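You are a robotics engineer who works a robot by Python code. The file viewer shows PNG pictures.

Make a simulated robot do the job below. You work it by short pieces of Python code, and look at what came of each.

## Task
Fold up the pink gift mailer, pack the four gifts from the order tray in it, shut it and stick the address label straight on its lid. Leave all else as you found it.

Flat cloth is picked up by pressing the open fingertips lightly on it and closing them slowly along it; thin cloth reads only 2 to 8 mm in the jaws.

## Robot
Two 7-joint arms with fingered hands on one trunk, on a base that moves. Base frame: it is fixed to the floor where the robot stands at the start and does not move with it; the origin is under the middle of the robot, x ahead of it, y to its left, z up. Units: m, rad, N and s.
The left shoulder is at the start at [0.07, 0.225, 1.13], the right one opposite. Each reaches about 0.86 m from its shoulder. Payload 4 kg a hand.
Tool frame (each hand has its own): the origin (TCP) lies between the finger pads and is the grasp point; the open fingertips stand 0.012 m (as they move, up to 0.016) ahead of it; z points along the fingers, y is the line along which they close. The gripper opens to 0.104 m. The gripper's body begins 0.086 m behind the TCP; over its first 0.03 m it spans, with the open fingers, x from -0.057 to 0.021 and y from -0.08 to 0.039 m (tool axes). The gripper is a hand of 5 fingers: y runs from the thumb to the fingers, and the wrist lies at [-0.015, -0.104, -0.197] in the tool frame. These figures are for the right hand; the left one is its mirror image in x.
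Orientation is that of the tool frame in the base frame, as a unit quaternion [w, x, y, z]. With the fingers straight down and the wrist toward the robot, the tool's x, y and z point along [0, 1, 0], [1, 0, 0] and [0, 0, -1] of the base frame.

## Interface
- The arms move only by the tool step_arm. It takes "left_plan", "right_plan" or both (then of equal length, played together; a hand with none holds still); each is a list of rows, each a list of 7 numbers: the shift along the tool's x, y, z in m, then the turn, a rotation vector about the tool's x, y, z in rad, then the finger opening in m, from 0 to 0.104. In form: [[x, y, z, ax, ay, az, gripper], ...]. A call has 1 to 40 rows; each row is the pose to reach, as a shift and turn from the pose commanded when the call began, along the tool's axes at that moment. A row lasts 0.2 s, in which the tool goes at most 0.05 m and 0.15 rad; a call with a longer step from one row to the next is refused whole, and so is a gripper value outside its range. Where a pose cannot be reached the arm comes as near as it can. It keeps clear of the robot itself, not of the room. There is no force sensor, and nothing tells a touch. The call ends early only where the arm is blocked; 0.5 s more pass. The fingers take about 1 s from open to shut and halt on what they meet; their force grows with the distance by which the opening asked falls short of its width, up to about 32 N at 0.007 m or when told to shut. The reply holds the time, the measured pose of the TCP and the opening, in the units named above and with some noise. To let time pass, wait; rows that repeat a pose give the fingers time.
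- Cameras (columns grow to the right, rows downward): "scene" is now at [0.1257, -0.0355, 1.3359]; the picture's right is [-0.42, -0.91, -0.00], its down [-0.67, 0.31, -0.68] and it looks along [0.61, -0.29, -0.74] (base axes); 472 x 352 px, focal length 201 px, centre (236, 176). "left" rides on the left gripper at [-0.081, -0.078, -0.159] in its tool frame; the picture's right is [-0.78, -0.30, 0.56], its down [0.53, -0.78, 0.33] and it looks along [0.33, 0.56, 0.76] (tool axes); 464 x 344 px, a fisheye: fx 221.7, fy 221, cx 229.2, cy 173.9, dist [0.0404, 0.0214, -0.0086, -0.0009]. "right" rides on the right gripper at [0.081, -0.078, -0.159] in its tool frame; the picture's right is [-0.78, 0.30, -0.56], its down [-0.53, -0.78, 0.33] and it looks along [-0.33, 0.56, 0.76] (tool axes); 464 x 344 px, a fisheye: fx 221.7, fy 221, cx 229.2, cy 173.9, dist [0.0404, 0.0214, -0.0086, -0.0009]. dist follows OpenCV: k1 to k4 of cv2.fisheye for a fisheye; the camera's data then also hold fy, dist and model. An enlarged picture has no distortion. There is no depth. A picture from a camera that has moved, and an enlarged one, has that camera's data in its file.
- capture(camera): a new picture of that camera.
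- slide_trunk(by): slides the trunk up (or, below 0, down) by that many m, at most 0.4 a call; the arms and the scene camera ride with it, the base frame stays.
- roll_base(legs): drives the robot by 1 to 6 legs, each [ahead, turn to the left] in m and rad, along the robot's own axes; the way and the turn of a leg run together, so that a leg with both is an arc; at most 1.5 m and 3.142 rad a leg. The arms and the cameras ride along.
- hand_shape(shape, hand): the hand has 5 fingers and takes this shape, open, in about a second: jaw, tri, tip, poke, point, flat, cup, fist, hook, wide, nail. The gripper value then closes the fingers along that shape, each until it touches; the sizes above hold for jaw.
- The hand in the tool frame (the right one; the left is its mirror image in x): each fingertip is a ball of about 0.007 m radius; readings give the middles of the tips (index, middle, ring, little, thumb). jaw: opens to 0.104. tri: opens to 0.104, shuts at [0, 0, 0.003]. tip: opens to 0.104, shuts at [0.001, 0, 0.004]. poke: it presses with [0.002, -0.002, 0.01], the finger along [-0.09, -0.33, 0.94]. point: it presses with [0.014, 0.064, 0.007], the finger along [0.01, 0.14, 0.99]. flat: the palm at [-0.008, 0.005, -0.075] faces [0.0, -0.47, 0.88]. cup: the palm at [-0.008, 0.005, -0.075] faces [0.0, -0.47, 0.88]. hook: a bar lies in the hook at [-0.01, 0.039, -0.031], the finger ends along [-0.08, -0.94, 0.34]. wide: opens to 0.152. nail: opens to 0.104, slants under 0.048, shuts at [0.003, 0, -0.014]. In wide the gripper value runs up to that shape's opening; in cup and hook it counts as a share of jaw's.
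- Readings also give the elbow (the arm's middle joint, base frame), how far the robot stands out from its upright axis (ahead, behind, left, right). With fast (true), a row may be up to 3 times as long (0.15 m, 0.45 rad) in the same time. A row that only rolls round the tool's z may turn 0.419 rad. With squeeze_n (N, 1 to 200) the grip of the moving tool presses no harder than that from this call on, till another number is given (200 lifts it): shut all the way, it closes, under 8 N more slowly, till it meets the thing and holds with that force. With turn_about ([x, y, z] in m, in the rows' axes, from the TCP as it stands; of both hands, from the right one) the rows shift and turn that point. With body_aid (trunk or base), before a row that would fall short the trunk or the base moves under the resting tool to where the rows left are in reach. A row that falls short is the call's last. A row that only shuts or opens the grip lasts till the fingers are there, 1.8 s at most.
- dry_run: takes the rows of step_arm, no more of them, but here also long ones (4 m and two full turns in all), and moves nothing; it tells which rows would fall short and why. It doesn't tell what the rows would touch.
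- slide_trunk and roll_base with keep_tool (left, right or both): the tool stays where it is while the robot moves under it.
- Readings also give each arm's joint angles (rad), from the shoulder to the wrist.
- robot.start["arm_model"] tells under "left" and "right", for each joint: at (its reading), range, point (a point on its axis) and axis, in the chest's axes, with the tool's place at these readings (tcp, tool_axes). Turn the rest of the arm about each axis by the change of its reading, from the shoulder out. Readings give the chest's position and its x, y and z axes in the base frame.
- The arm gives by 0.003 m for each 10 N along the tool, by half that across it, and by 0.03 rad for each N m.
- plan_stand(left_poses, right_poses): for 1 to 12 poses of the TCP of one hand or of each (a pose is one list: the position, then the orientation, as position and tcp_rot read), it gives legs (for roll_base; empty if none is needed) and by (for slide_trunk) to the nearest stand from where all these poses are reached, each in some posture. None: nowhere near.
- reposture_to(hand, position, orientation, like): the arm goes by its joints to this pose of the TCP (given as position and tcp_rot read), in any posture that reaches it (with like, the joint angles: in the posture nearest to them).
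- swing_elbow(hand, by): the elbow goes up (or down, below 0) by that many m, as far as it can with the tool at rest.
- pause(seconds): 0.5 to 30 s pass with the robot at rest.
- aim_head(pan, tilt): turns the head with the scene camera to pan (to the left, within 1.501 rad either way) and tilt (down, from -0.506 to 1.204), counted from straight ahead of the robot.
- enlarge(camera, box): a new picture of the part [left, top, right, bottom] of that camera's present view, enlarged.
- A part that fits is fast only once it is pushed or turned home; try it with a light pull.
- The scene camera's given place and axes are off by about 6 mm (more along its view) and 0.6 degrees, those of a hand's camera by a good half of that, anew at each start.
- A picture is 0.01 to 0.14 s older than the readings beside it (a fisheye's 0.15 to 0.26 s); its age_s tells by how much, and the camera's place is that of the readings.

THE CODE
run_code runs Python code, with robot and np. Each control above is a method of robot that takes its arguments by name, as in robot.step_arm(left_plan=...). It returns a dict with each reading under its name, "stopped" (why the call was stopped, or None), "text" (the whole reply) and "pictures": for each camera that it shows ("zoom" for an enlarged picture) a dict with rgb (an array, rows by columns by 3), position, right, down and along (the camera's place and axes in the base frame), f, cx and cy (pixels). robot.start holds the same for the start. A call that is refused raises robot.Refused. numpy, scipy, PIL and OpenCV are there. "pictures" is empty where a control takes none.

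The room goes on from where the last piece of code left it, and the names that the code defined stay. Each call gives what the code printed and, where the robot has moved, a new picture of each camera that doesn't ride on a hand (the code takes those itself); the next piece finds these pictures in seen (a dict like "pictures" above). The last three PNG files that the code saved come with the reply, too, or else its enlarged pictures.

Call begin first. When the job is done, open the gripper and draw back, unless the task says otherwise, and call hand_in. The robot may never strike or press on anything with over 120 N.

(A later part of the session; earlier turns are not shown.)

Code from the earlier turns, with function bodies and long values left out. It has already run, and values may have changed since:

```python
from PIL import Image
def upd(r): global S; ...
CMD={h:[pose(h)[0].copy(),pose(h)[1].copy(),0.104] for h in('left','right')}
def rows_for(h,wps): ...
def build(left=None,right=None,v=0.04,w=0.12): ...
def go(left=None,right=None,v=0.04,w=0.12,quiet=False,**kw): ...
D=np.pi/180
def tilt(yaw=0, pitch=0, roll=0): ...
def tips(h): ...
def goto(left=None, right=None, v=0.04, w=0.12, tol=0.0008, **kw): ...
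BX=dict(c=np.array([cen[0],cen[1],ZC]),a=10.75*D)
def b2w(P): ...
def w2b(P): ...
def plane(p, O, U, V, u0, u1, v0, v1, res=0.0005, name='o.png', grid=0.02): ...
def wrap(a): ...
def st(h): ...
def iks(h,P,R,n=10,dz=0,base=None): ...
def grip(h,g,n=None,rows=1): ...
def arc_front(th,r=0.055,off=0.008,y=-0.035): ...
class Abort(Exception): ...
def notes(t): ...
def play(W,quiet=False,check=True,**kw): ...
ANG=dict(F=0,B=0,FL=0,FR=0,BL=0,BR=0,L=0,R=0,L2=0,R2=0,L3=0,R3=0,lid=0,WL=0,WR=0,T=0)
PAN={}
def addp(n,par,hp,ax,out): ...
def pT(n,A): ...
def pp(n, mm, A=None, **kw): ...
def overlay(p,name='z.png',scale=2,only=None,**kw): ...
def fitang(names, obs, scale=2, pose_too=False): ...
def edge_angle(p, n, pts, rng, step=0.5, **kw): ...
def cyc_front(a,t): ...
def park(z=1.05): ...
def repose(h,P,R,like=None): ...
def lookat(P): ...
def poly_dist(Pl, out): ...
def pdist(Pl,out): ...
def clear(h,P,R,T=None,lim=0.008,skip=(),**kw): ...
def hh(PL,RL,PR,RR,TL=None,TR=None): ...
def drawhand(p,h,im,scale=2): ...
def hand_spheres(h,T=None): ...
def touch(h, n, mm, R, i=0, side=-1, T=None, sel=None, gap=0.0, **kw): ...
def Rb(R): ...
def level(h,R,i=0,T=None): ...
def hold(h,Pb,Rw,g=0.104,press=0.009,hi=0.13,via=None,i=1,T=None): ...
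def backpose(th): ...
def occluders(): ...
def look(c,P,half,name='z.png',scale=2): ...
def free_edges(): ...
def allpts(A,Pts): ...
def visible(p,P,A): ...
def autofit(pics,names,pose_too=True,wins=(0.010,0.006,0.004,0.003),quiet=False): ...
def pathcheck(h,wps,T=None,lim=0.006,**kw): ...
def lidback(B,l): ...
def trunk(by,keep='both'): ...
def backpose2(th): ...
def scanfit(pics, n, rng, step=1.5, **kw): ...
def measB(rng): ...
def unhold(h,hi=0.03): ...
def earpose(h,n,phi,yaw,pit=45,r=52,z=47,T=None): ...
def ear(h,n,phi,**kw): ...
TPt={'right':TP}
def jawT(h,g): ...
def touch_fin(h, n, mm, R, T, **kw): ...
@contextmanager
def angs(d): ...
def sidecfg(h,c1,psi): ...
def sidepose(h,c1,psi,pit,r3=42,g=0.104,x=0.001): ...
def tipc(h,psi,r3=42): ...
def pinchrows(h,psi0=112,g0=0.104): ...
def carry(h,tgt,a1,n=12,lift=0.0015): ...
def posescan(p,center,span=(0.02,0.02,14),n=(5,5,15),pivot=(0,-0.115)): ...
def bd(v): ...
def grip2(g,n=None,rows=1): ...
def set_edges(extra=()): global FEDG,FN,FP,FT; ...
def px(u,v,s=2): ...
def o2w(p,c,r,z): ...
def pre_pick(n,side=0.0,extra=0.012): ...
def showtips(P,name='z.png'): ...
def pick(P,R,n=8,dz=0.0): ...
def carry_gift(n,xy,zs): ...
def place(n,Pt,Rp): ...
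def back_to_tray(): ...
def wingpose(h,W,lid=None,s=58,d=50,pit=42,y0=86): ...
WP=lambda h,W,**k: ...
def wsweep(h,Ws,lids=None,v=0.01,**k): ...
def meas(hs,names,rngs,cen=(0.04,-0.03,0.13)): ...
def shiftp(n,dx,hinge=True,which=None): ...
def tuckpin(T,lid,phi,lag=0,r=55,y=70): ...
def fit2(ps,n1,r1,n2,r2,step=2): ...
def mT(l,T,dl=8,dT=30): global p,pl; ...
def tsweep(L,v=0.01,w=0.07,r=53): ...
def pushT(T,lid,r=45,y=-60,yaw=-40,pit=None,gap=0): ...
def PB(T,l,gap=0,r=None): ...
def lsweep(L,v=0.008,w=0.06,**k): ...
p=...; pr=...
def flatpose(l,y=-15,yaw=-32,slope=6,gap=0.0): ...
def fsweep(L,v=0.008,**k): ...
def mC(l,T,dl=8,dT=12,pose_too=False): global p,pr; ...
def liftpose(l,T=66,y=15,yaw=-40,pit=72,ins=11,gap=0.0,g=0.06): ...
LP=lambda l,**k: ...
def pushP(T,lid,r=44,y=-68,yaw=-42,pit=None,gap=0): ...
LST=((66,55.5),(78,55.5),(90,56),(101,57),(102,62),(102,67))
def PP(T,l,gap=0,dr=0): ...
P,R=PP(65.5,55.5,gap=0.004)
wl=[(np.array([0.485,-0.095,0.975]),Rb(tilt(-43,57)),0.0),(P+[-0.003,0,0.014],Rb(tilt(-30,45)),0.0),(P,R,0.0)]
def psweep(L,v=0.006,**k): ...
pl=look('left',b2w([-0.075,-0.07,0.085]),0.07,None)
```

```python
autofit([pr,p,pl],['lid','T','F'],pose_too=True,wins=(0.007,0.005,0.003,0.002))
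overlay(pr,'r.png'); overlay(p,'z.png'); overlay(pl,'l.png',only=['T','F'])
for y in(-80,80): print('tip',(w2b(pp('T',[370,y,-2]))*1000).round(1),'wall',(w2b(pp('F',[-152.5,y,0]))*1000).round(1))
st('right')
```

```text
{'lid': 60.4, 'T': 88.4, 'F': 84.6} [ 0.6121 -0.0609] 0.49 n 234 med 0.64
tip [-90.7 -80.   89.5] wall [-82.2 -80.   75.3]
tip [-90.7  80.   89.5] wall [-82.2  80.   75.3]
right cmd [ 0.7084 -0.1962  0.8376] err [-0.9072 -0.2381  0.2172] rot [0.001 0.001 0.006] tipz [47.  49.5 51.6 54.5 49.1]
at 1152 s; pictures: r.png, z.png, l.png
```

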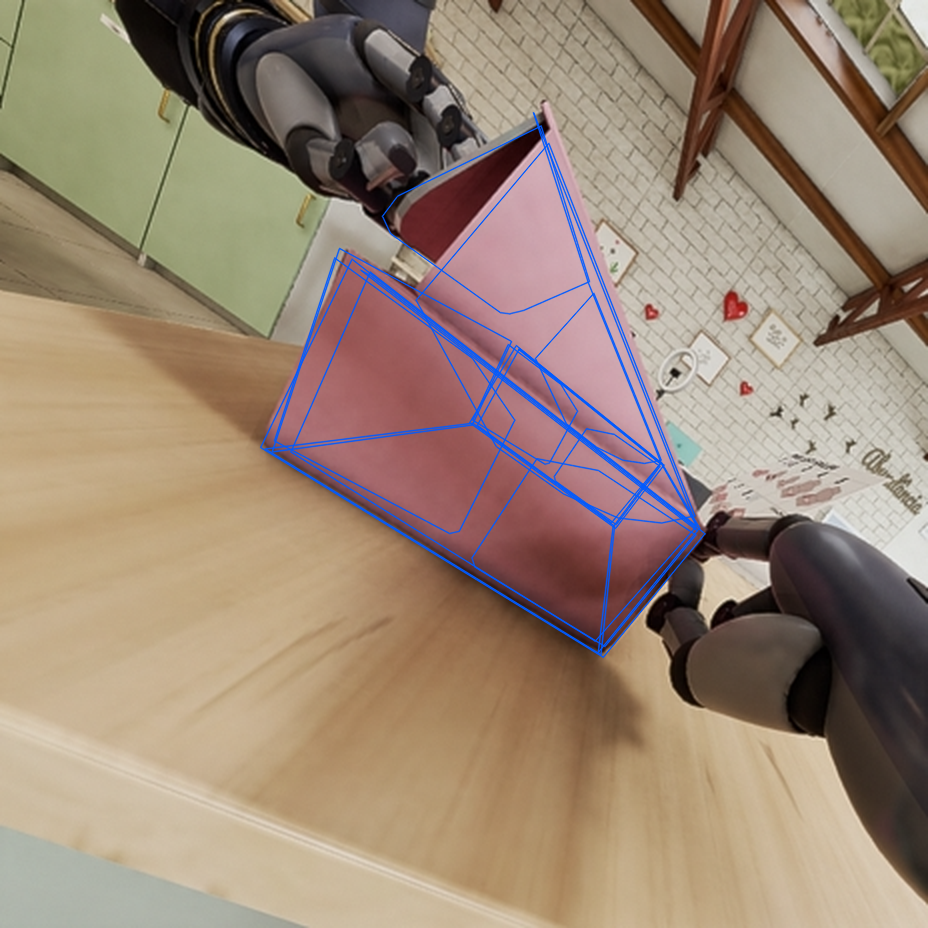

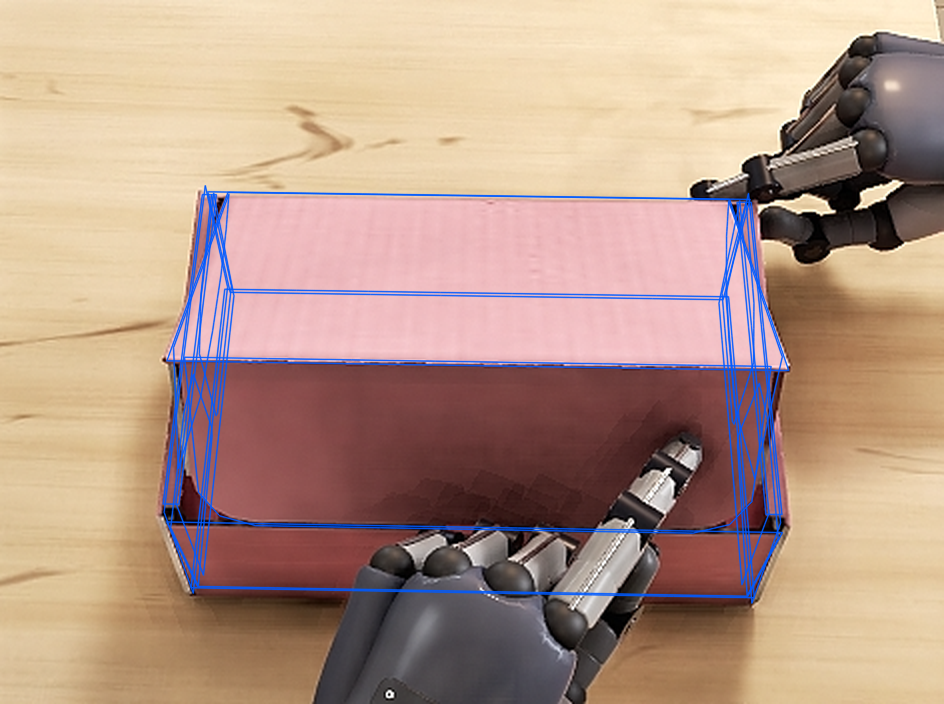

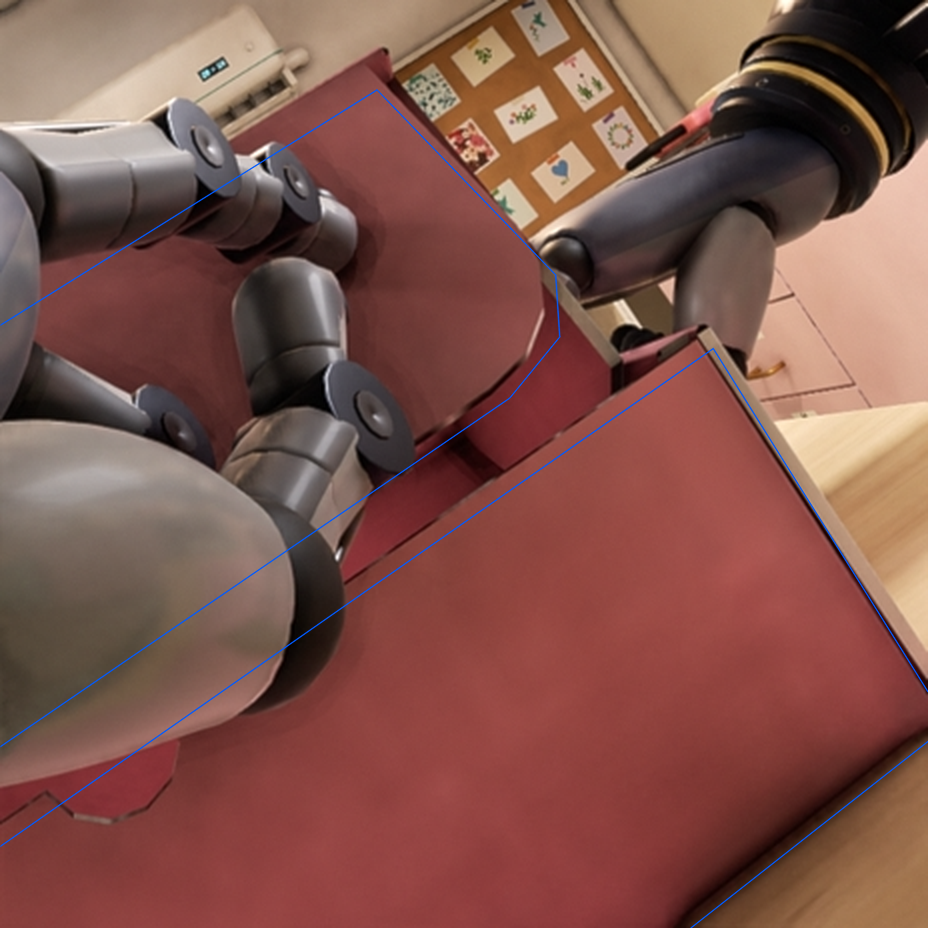

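```python
go(left=(CMD['left'][0]+bd([0.007,0,-0.001]),),v=0.004,quiet=True); st('left')
def mE():
    global pr,p
    p=look('scene',b2w([-0.07,-0.0,0.08]),0.135,'z.png'); pr=look('right',b2w([-0.065,-0.10,0.10]),0.065,None)
    a=plane(pr,b2w([0,-0.101,0]),[0,0,1],bd([-1,0,0]),0.055,0.165,0.035,0.115,res=0.0002,name=None,grid=0.01)
    b=plane(pr,b2w([0,-0.116,0]),[0,0,1],bd([-1,0,0]),0.055,0.165,0.035,0.115,res=0.0002,name=None,grid=0.01)
    Image.fromarray(np.hstack([a,b])).save('r.png')
mE()
```

```text
left cmd [ 0.5194 -0.1038  0.8905] err [-3.1219 -0.0444  1.7741] rot [-0.008 -0.008  0.002] tipz [114.1  89.4  89.3  92.2 104.1]
at 1153 s; pictures: scene, z.png, r.png
```

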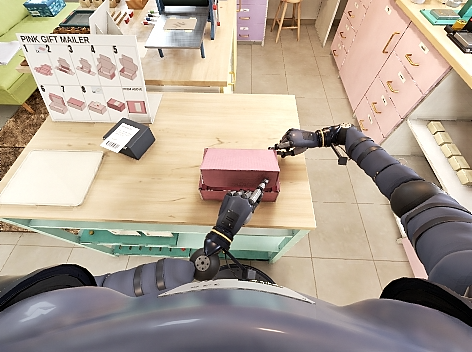

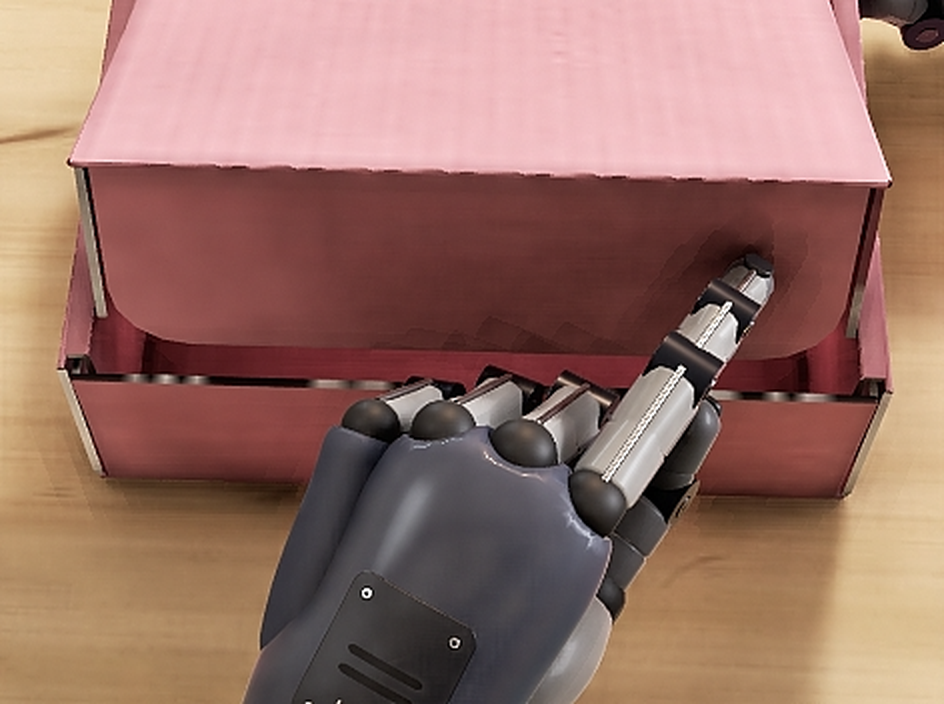

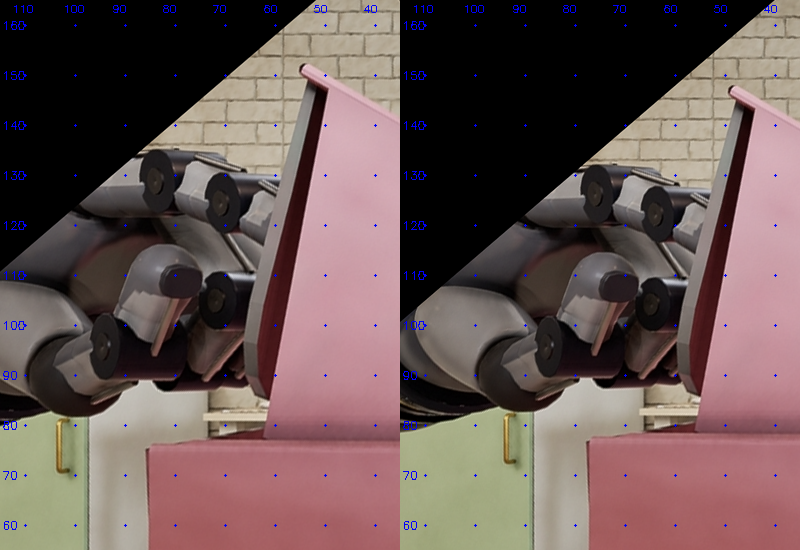

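```python
P,R=CMD['left'][0].copy(),CMD['left'][1].copy()
ANG.update(lid=60,T=104)
for dz,dx in((-0.012,-0.002),(-0.022,-0.004)): print(clear('left',P+bd([dx-0.003,0,dz]),R,TPt['left'],0.012,skip=('T','lid')))
go(left=[(P+bd([-0.002,0,-0.012]),R,0.0),(P+bd([-0.004,0,-0.022]),R,0.0)],v=0.005,quiet=True); st('left')
mE()
```

```text
[('F', 'ring1', 11)]
[('F', 'ring1', 11)]
left cmd [ 0.5154 -0.1039  0.8685] err [-1.3712  0.3787  2.1741] rot [-0.01  -0.008  0.004] tipz [92.9 67.7 67.6 70.5 82.4]
at 1154 s; pictures: scene, z.png, r.png
```

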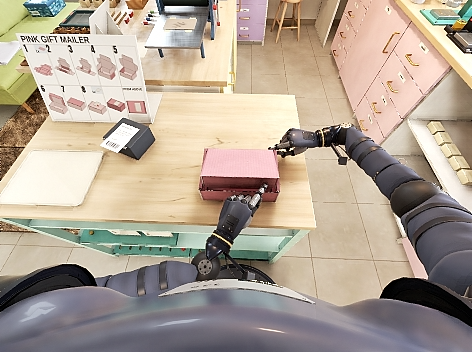

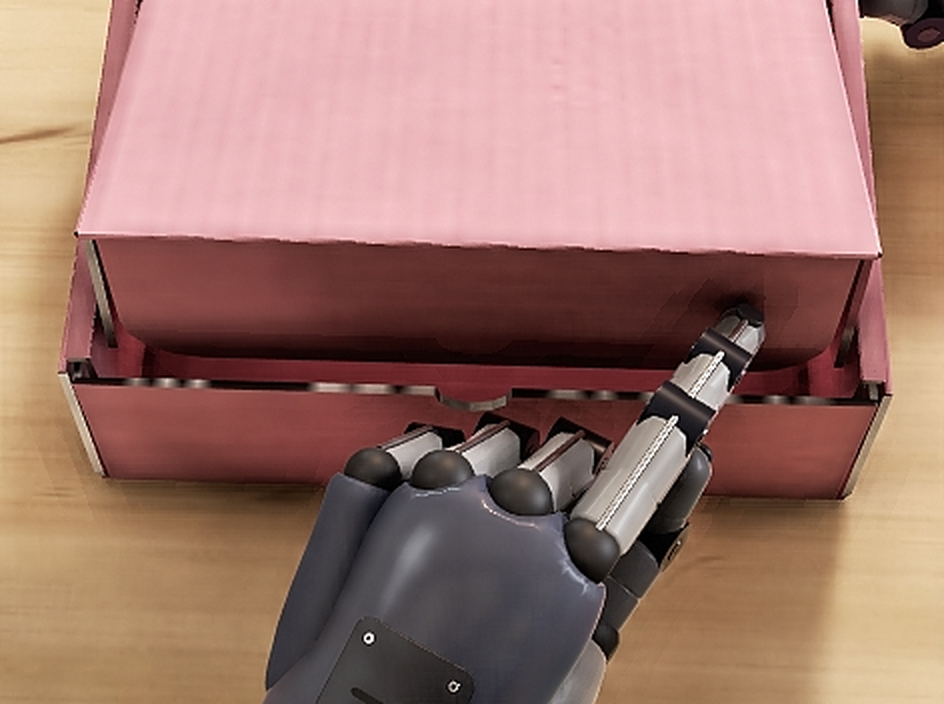

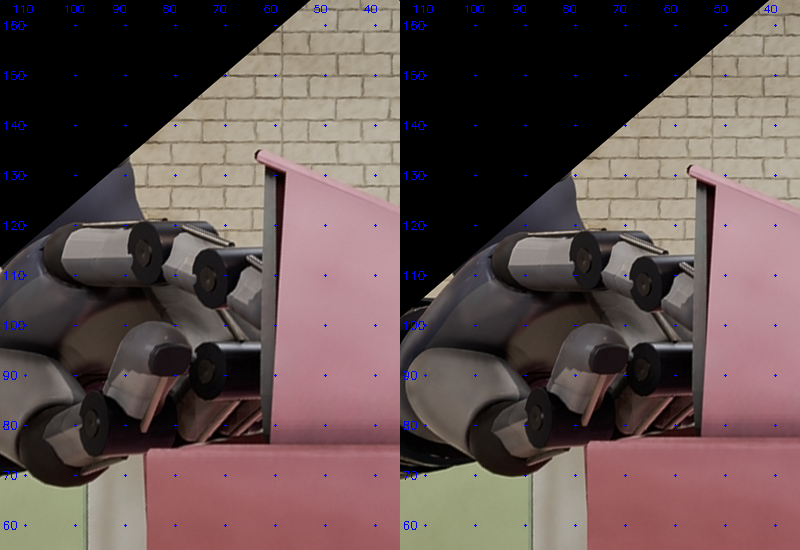

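```python
P,R=CMD['left'][0].copy(),CMD['left'][1].copy()
go(left=[(P+bd([-0.003,0,-0.007]),R,0.0),(P+bd([-0.011,0,-0.008]),R,0.0),(P+bd([-0.020,0,-0.004]),R,0.0)],v=0.005,quiet=True); st('left')
upd(robot.pause(seconds=0.7))
mE()
```

```text
left cmd [ 0.4954 -0.104   0.8645] err [-0.664   0.6757  1.5741] rot [ 0.007 -0.004 -0.003] tipz [87.4 63.9 63.9 66.8 78. ]
at 1157 s; pictures: scene, z.png, r.png
```

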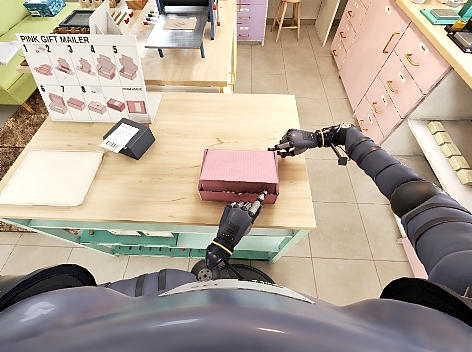

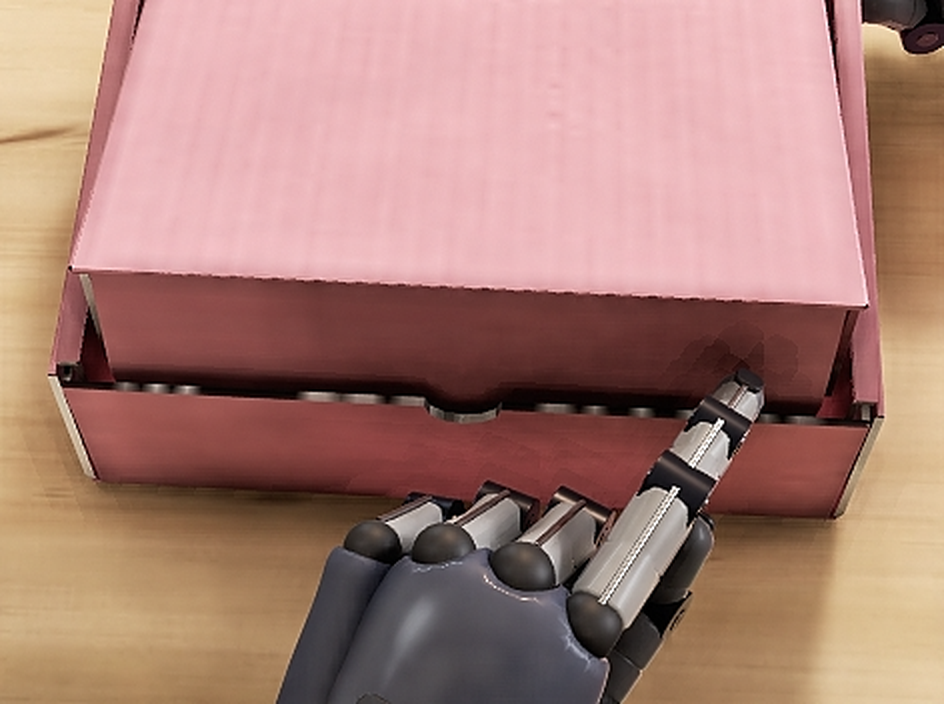

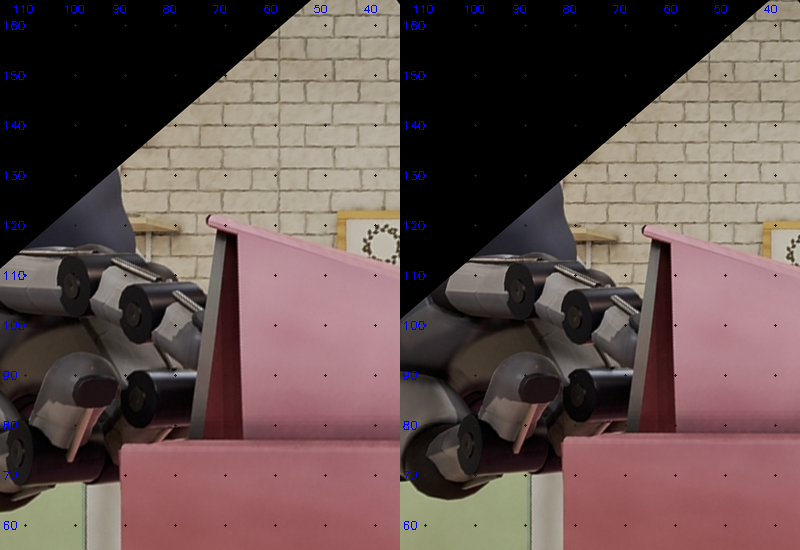

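```python
P,R=CMD['left'][0].copy(),CMD['left'][1].copy()
ANG.update(lid=73,T=101); BX['c'][:2]=[0.6085,-0.0625]; BX['a']=-0.9*D
wl=[(P+bd([-0.004,0.02,0.004]),Rb(tilt(-33,58)),0.0),(np.array([0.475,0.02,0.89]),Rb(tilt(-45,55)),0.0),(np.array([0.48,0.10,0.91]),Rb(tilt(-50,50)),0.0)]
pathcheck('left',wl,TPt['left'],lim=0.004)
Pr,Rr_=CMD['right'][0].copy(),CMD['right'][1].copy()
Rpr=Rb(tilt(72,24))
def lidpress(l,s=132,y=-15,gap=0.0,R=Rpr):
    with angs({'lid':l}): return touch('right','lid',(152.5+s,y),R,0,T=TPt['right'],sel=lambda nm,c:nm=='index_tip',gap=gap)[0],R
wr=[(Pr+[0.008,-0.01,0.02],Rr_,0.0),(Pr+[-0.01,-0.02,0.09],Rb(tilt(85,32)),0.0),(lidpress(73,gap=0.025)[0],Rpr,0.0)]
pathcheck('right',wr,TPt['right'],lim=0.003)
for l,T in((73,101),(82,94),(90,88)):
    with angs({'lid':l,'T':T}): print(l,clear('right',*lidpress(l),TPt['right'],0.012))
goto(left=wl,right=wr,v=0.025)
p=look('scene',b2w([0.0,-0.0,0.07]),0.17,None); pl=look('left',b2w([-0.02,0.03,0.07]),0.14,None); pr=look('right',b2w([-0.02,-0.05,0.07]),0.14,None)
autofit([p,pl,pr],['lid','T','F'],pose_too=True); overlay(p,'z.png'); overlay(pl,'l.png'); overlay(pr,'r.png')
```

```text
path 16 rows; clear
path 18 rows; clear
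73 [('lid', 'index_tip', 0), ('T', 'thumb2', 2), ('WR', 'thumb1', 10)]
82 [('lid', 'index_tip', 0), ('T', 'thumb2', 5), ('WR', 'thumb1', 12)]
90 [('F', 'thumb1', 5), ('lid', 'index_tip', 0), ('T', 'thumb2', 8), ('R2', 'thumb1', 10), ('R3', 'thumb1', 10)]
left pos [0.4811 0.0987 0.9106] err [ 0.0011 -0.0013  0.0006] rot err 0.005 gap 0.0958 elbow [0.25 0.48 1.16] q [ 0.26  1.4  -1.36  2.19 -2.14 -0.65  2.83]
right pos [ 0.5609 -0.1356  0.942 ] err [-0.0003 -0.0002  0.0007] rot err 0.004 gap 0.0 elbow [ 0.35 -0.57  1.12] q [ 0.81  1.07 -1.24  2.17  1.44 -0.44 -0.42]
{'lid': 81.0, 'T': 83.5, 'F': 86.0} [ 0.6102 -0.0597] -1.09 n 429 med 0.8
at 1160 s; pictures: scene, z.png, l.png, r.png
```

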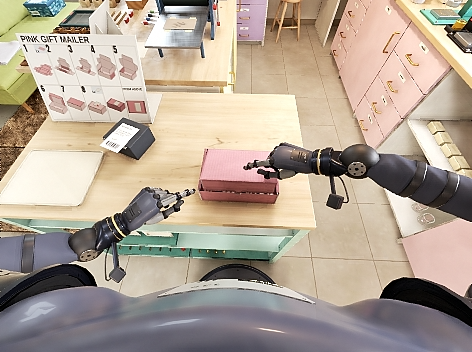

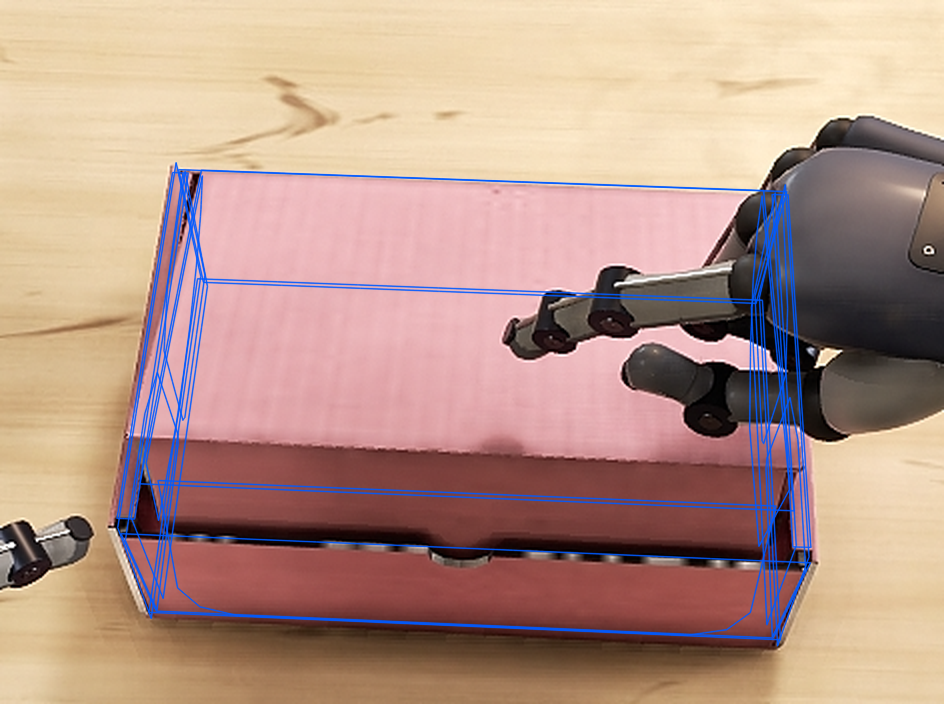

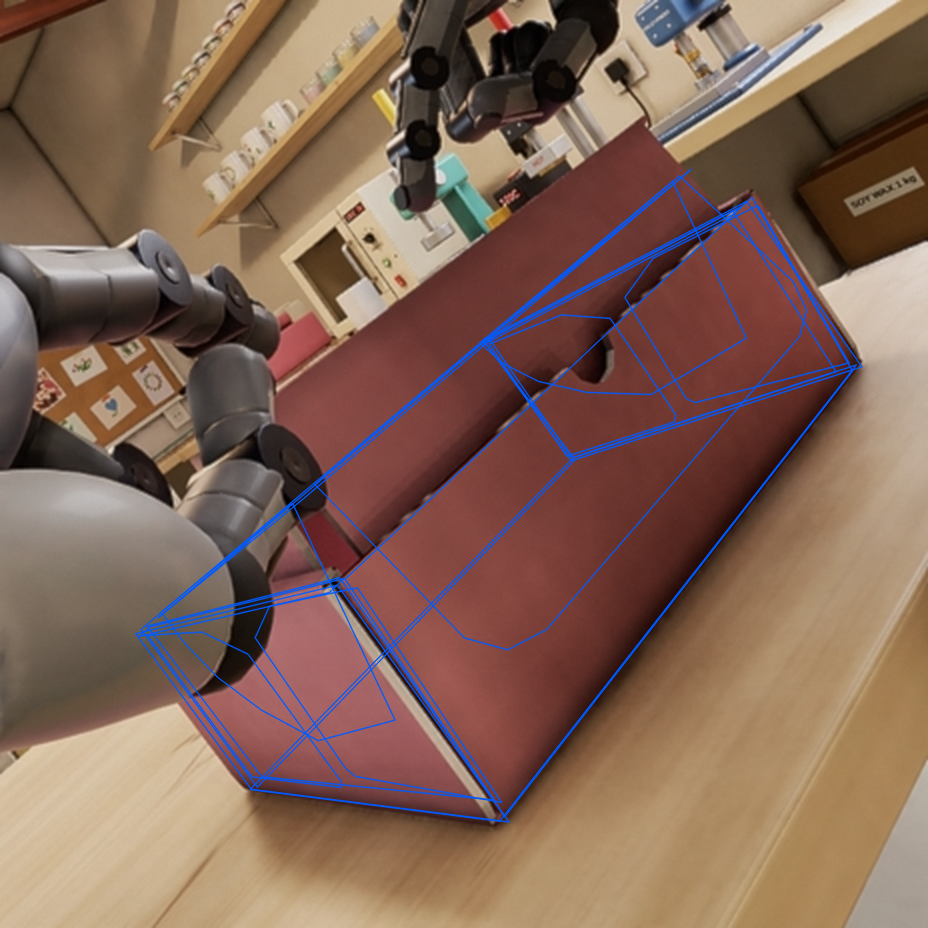

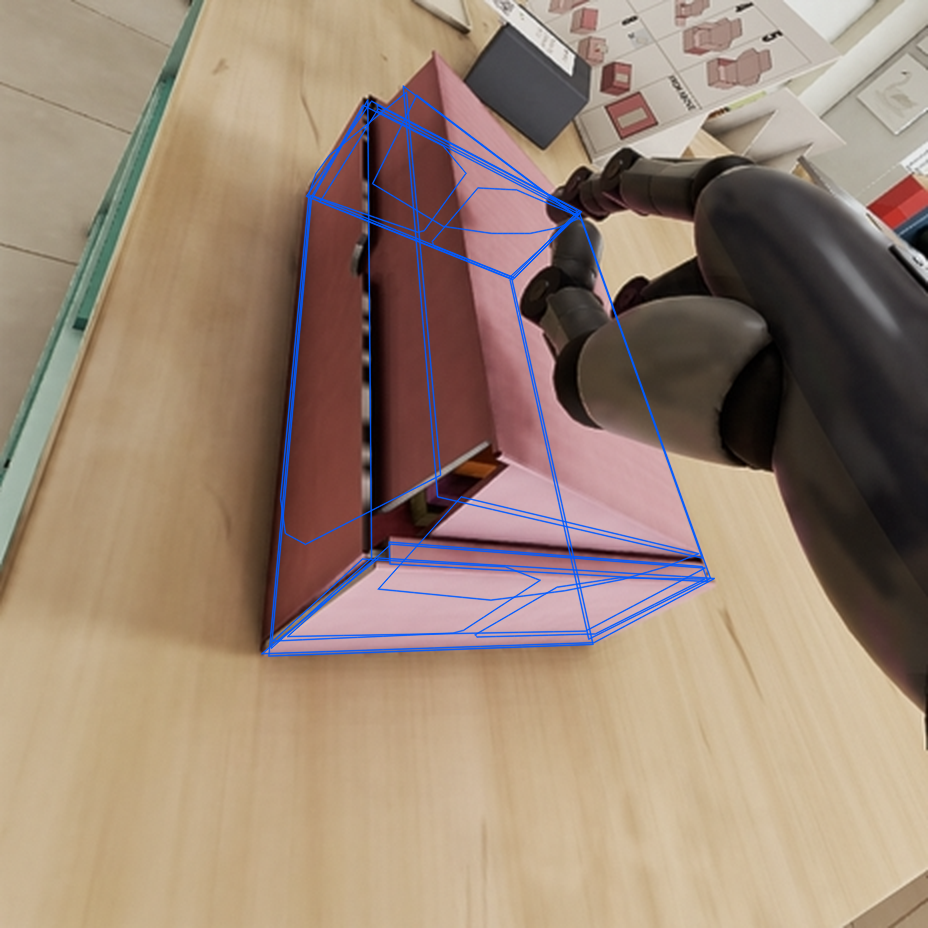

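```python
ANG.update(lid=73,T=101,F=85); BX['c'][:2]=[0.6098,-0.0605]; BX['a']=-1.0*D
Rpr=Rb(tilt(72,14))
for l,T in((73,101),(90,88)):
    with angs({'lid':l,'T':T}): print(l,clear('right',*lidpress(l,R=Rpr),TPt['right'],0.012))
goto(right=(*lidpress(73,gap=0.004,R=Rpr),0.0),v=0.015)
go(right=[(*lidpress(l,R=Rpr),0.0) for l in(74,78,82,86,89.5)],v=0.005,quiet=True); st('right')
def mL():
    global p,pl,pr
    p=look('scene',b2w([0.0,-0.0,0.07]),0.17,'z.png'); pl=look('left',b2w([-0.06,0.02,0.07]),0.11,'l.png'); pr=look('right',b2w([-0.04,-0.09,0.07]),0.09,'r.png')
mL()
```

```text
73 [('lid', 'index_tip', 0), ('T', 'index_tip', 11)]
90 [('lid', 'index_tip', 0), ('T', 'index_tip', 11)]
right pos [ 0.5566 -0.1362  0.9331] err [0.0014 0.0004 0.0017] rot err 0.006 gap 0.0 elbow [ 0.38 -0.55  1.12] q [ 0.9   1.01 -1.29  2.19  1.26 -0.64 -0.18]
right cmd [ 0.5463 -0.1365  0.8904] err [-0.6186  0.4564  1.6595] rot [-0.009  0.002  0.002] tipz [ 78.3 116.4 120.9 124.5  97.1]
at 1164 s; pictures: scene, z.png, l.png, r.png
```

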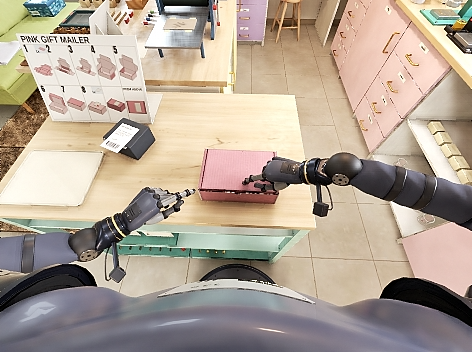

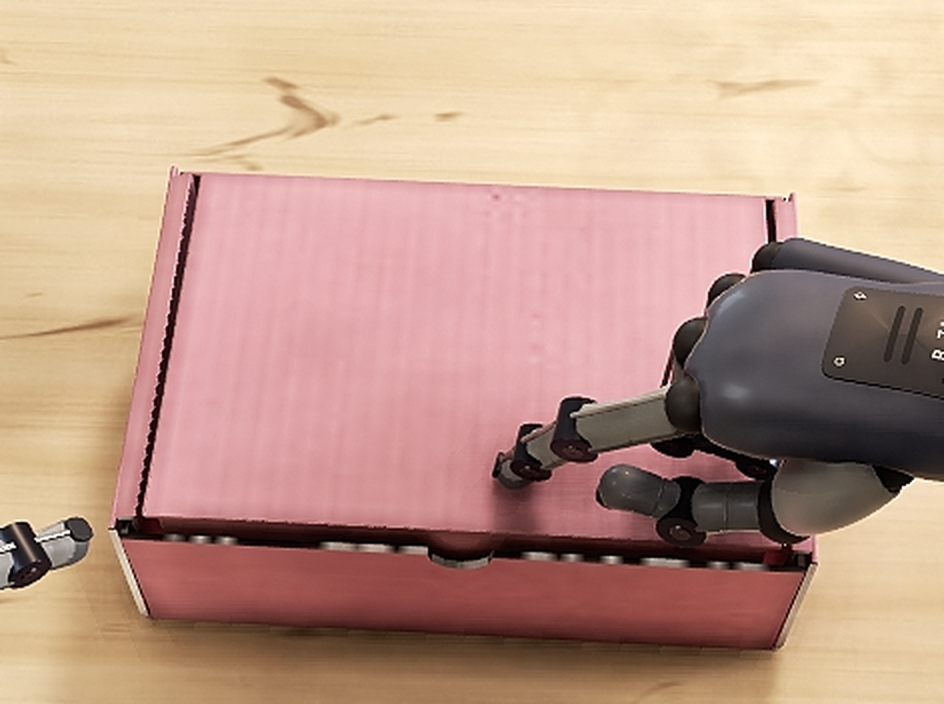

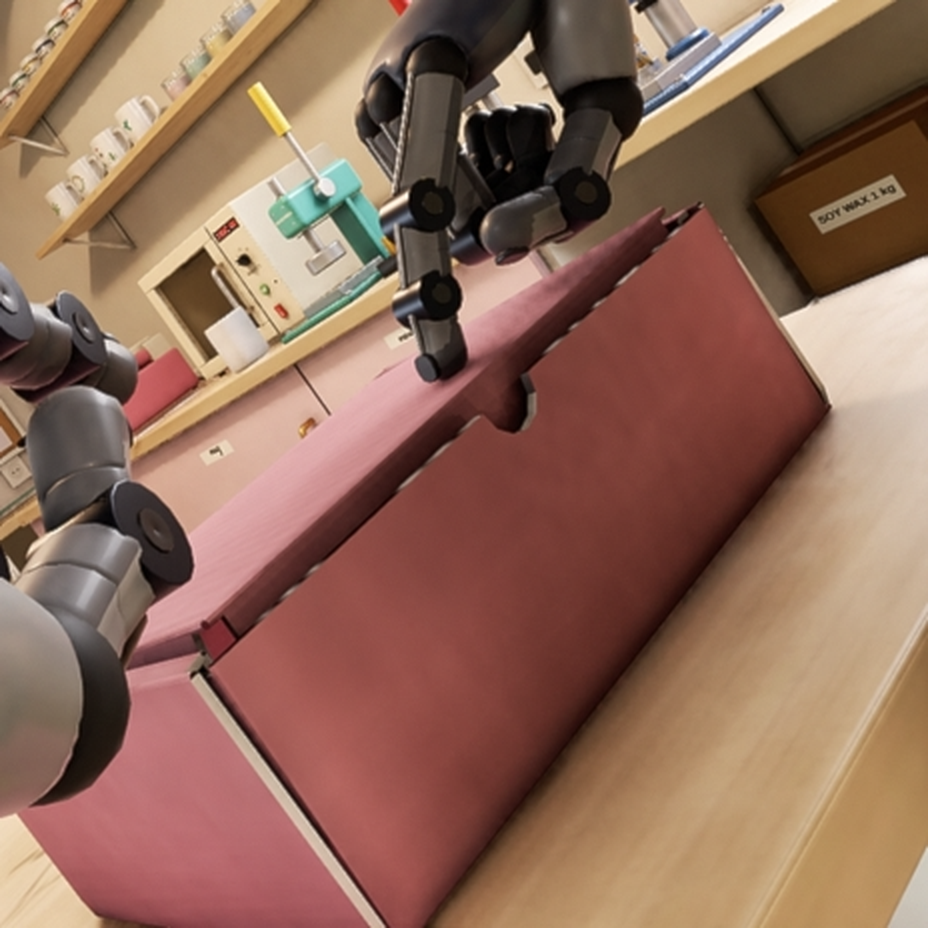

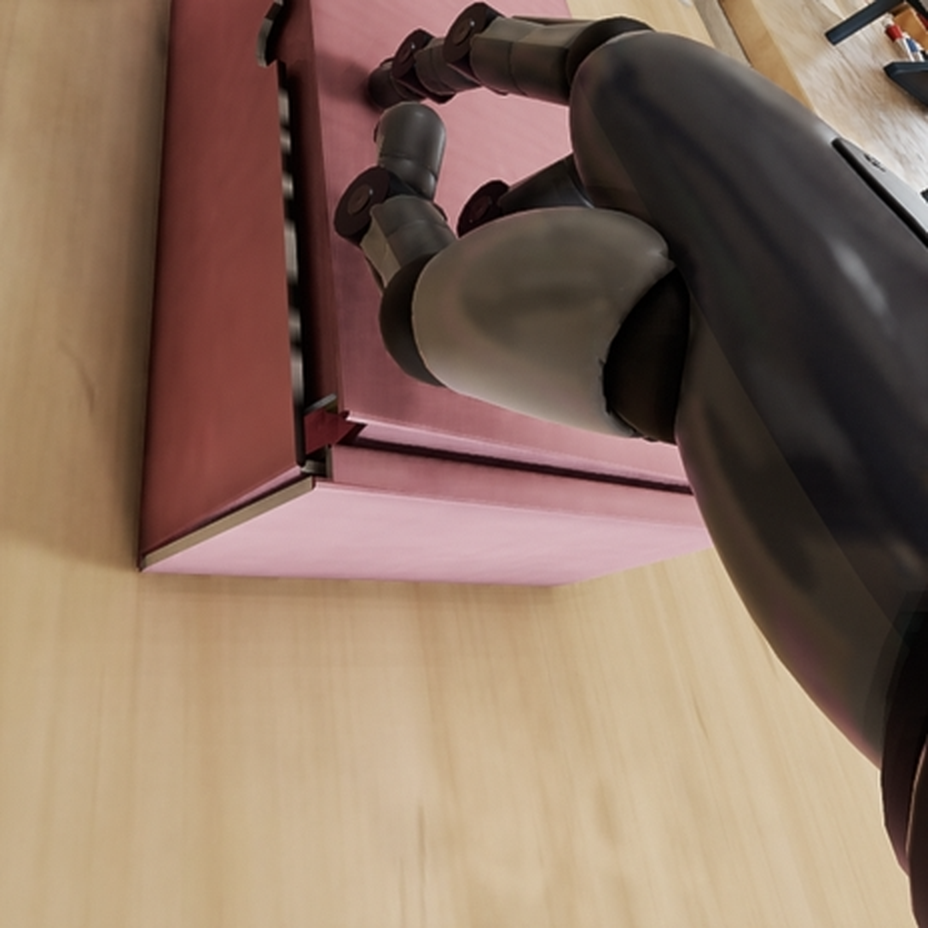

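```python
for i in range(2):
    go(right=(CMD['right'][0]-[0,0,0.0035],),v=0.003,quiet=True); st('right')
upd(robot.pause(seconds=1.0)); st('right'); mL()
```

```text
right cmd [ 0.5463 -0.1365  0.8869] err [ 0.9098 -0.6038  2.0595] rot [-0.009  0.002  0.002] tipz [ 74.2 113.3 117.8 121.4  94. ]
right cmd [ 0.5463 -0.1365  0.8834] err [0.5548 0.1201 1.2595] rot [-0.009  0.002  0.002] tipz [ 71.5 109.  113.5 117.1  89.7]
right cmd [ 0.5463 -0.1365  0.8834] err [0.3331 0.1495 1.3595] rot [-0.009  0.002  0.   ] tipz [ 71.6 109.1 113.6 117.2  89.8]
at 1167 s; pictures: scene, z.png, l.png, r.png
```

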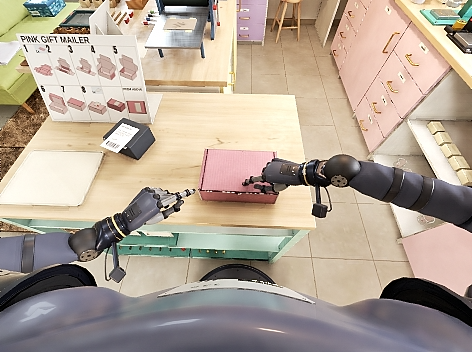

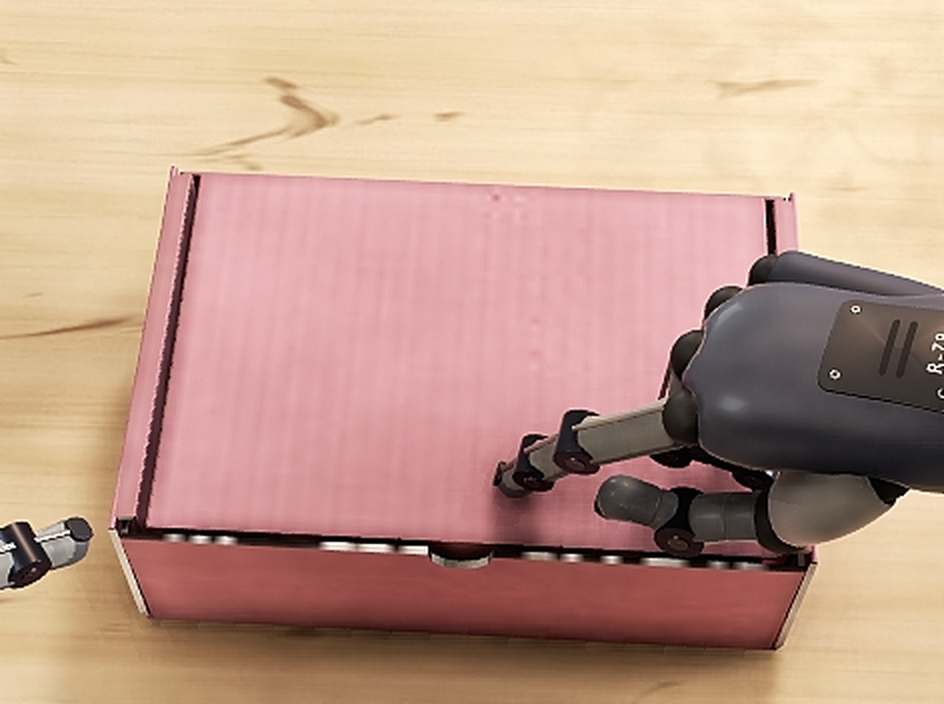

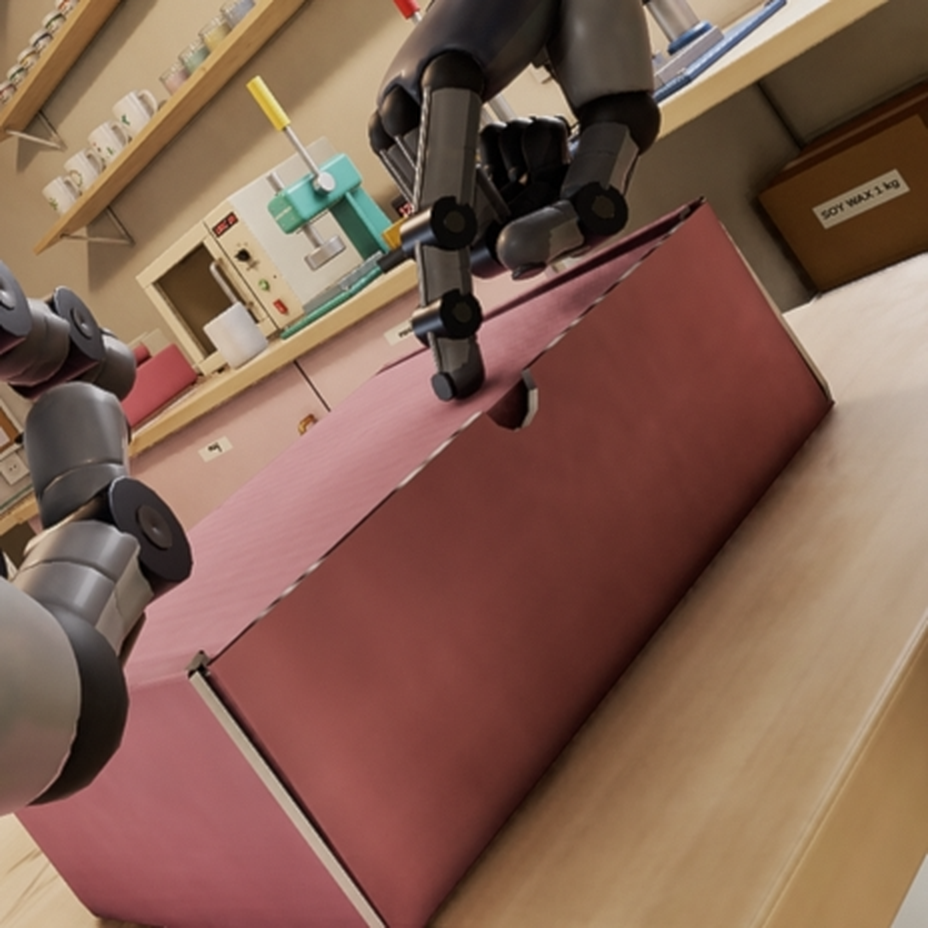

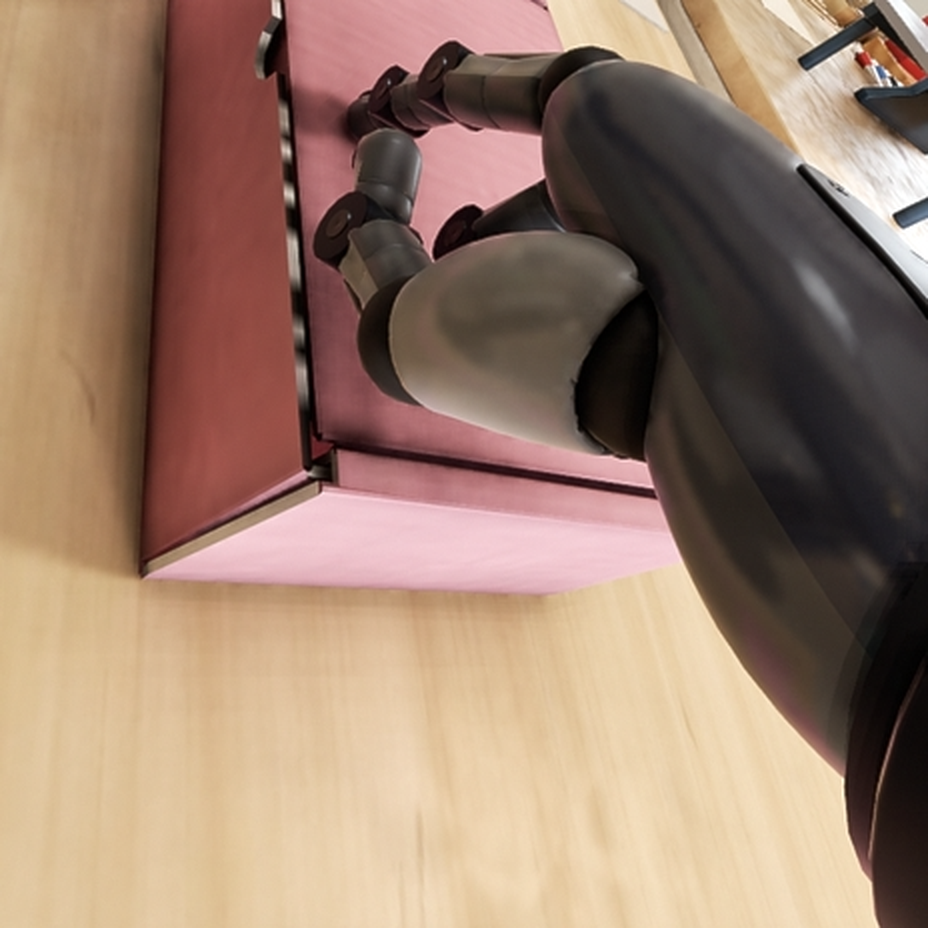

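```python
go(right=(CMD['right'][0]-[0,0,0.003],),v=0.003,quiet=True); st('right')
upd(robot.pause(seconds=30)); st('right')
go(right=(CMD['right'][0]+[0,0,0.016],),v=0.003,quiet=True)
go(right=(CMD['right'][0]+[0,0,0.03],),v=0.015,quiet=True)
upd(robot.pause(seconds=3)); mL()
```

```text
right cmd [ 0.5463 -0.1365  0.8804] err [ 0.8478 -0.7309  3.6595] rot [-0.011  0.003  0.   ] tipz [ 70.4 108.3 112.8 116.4  89.2]
right cmd [ 0.5463 -0.1365  0.8804] err [ 1.0663 -0.4441  3.6595] rot [-0.009  0.002  0.   ] tipz [ 70.3 108.4 112.9 116.5  89.1]
at 1203 s; pictures: scene, z.png, l.png, r.png
```

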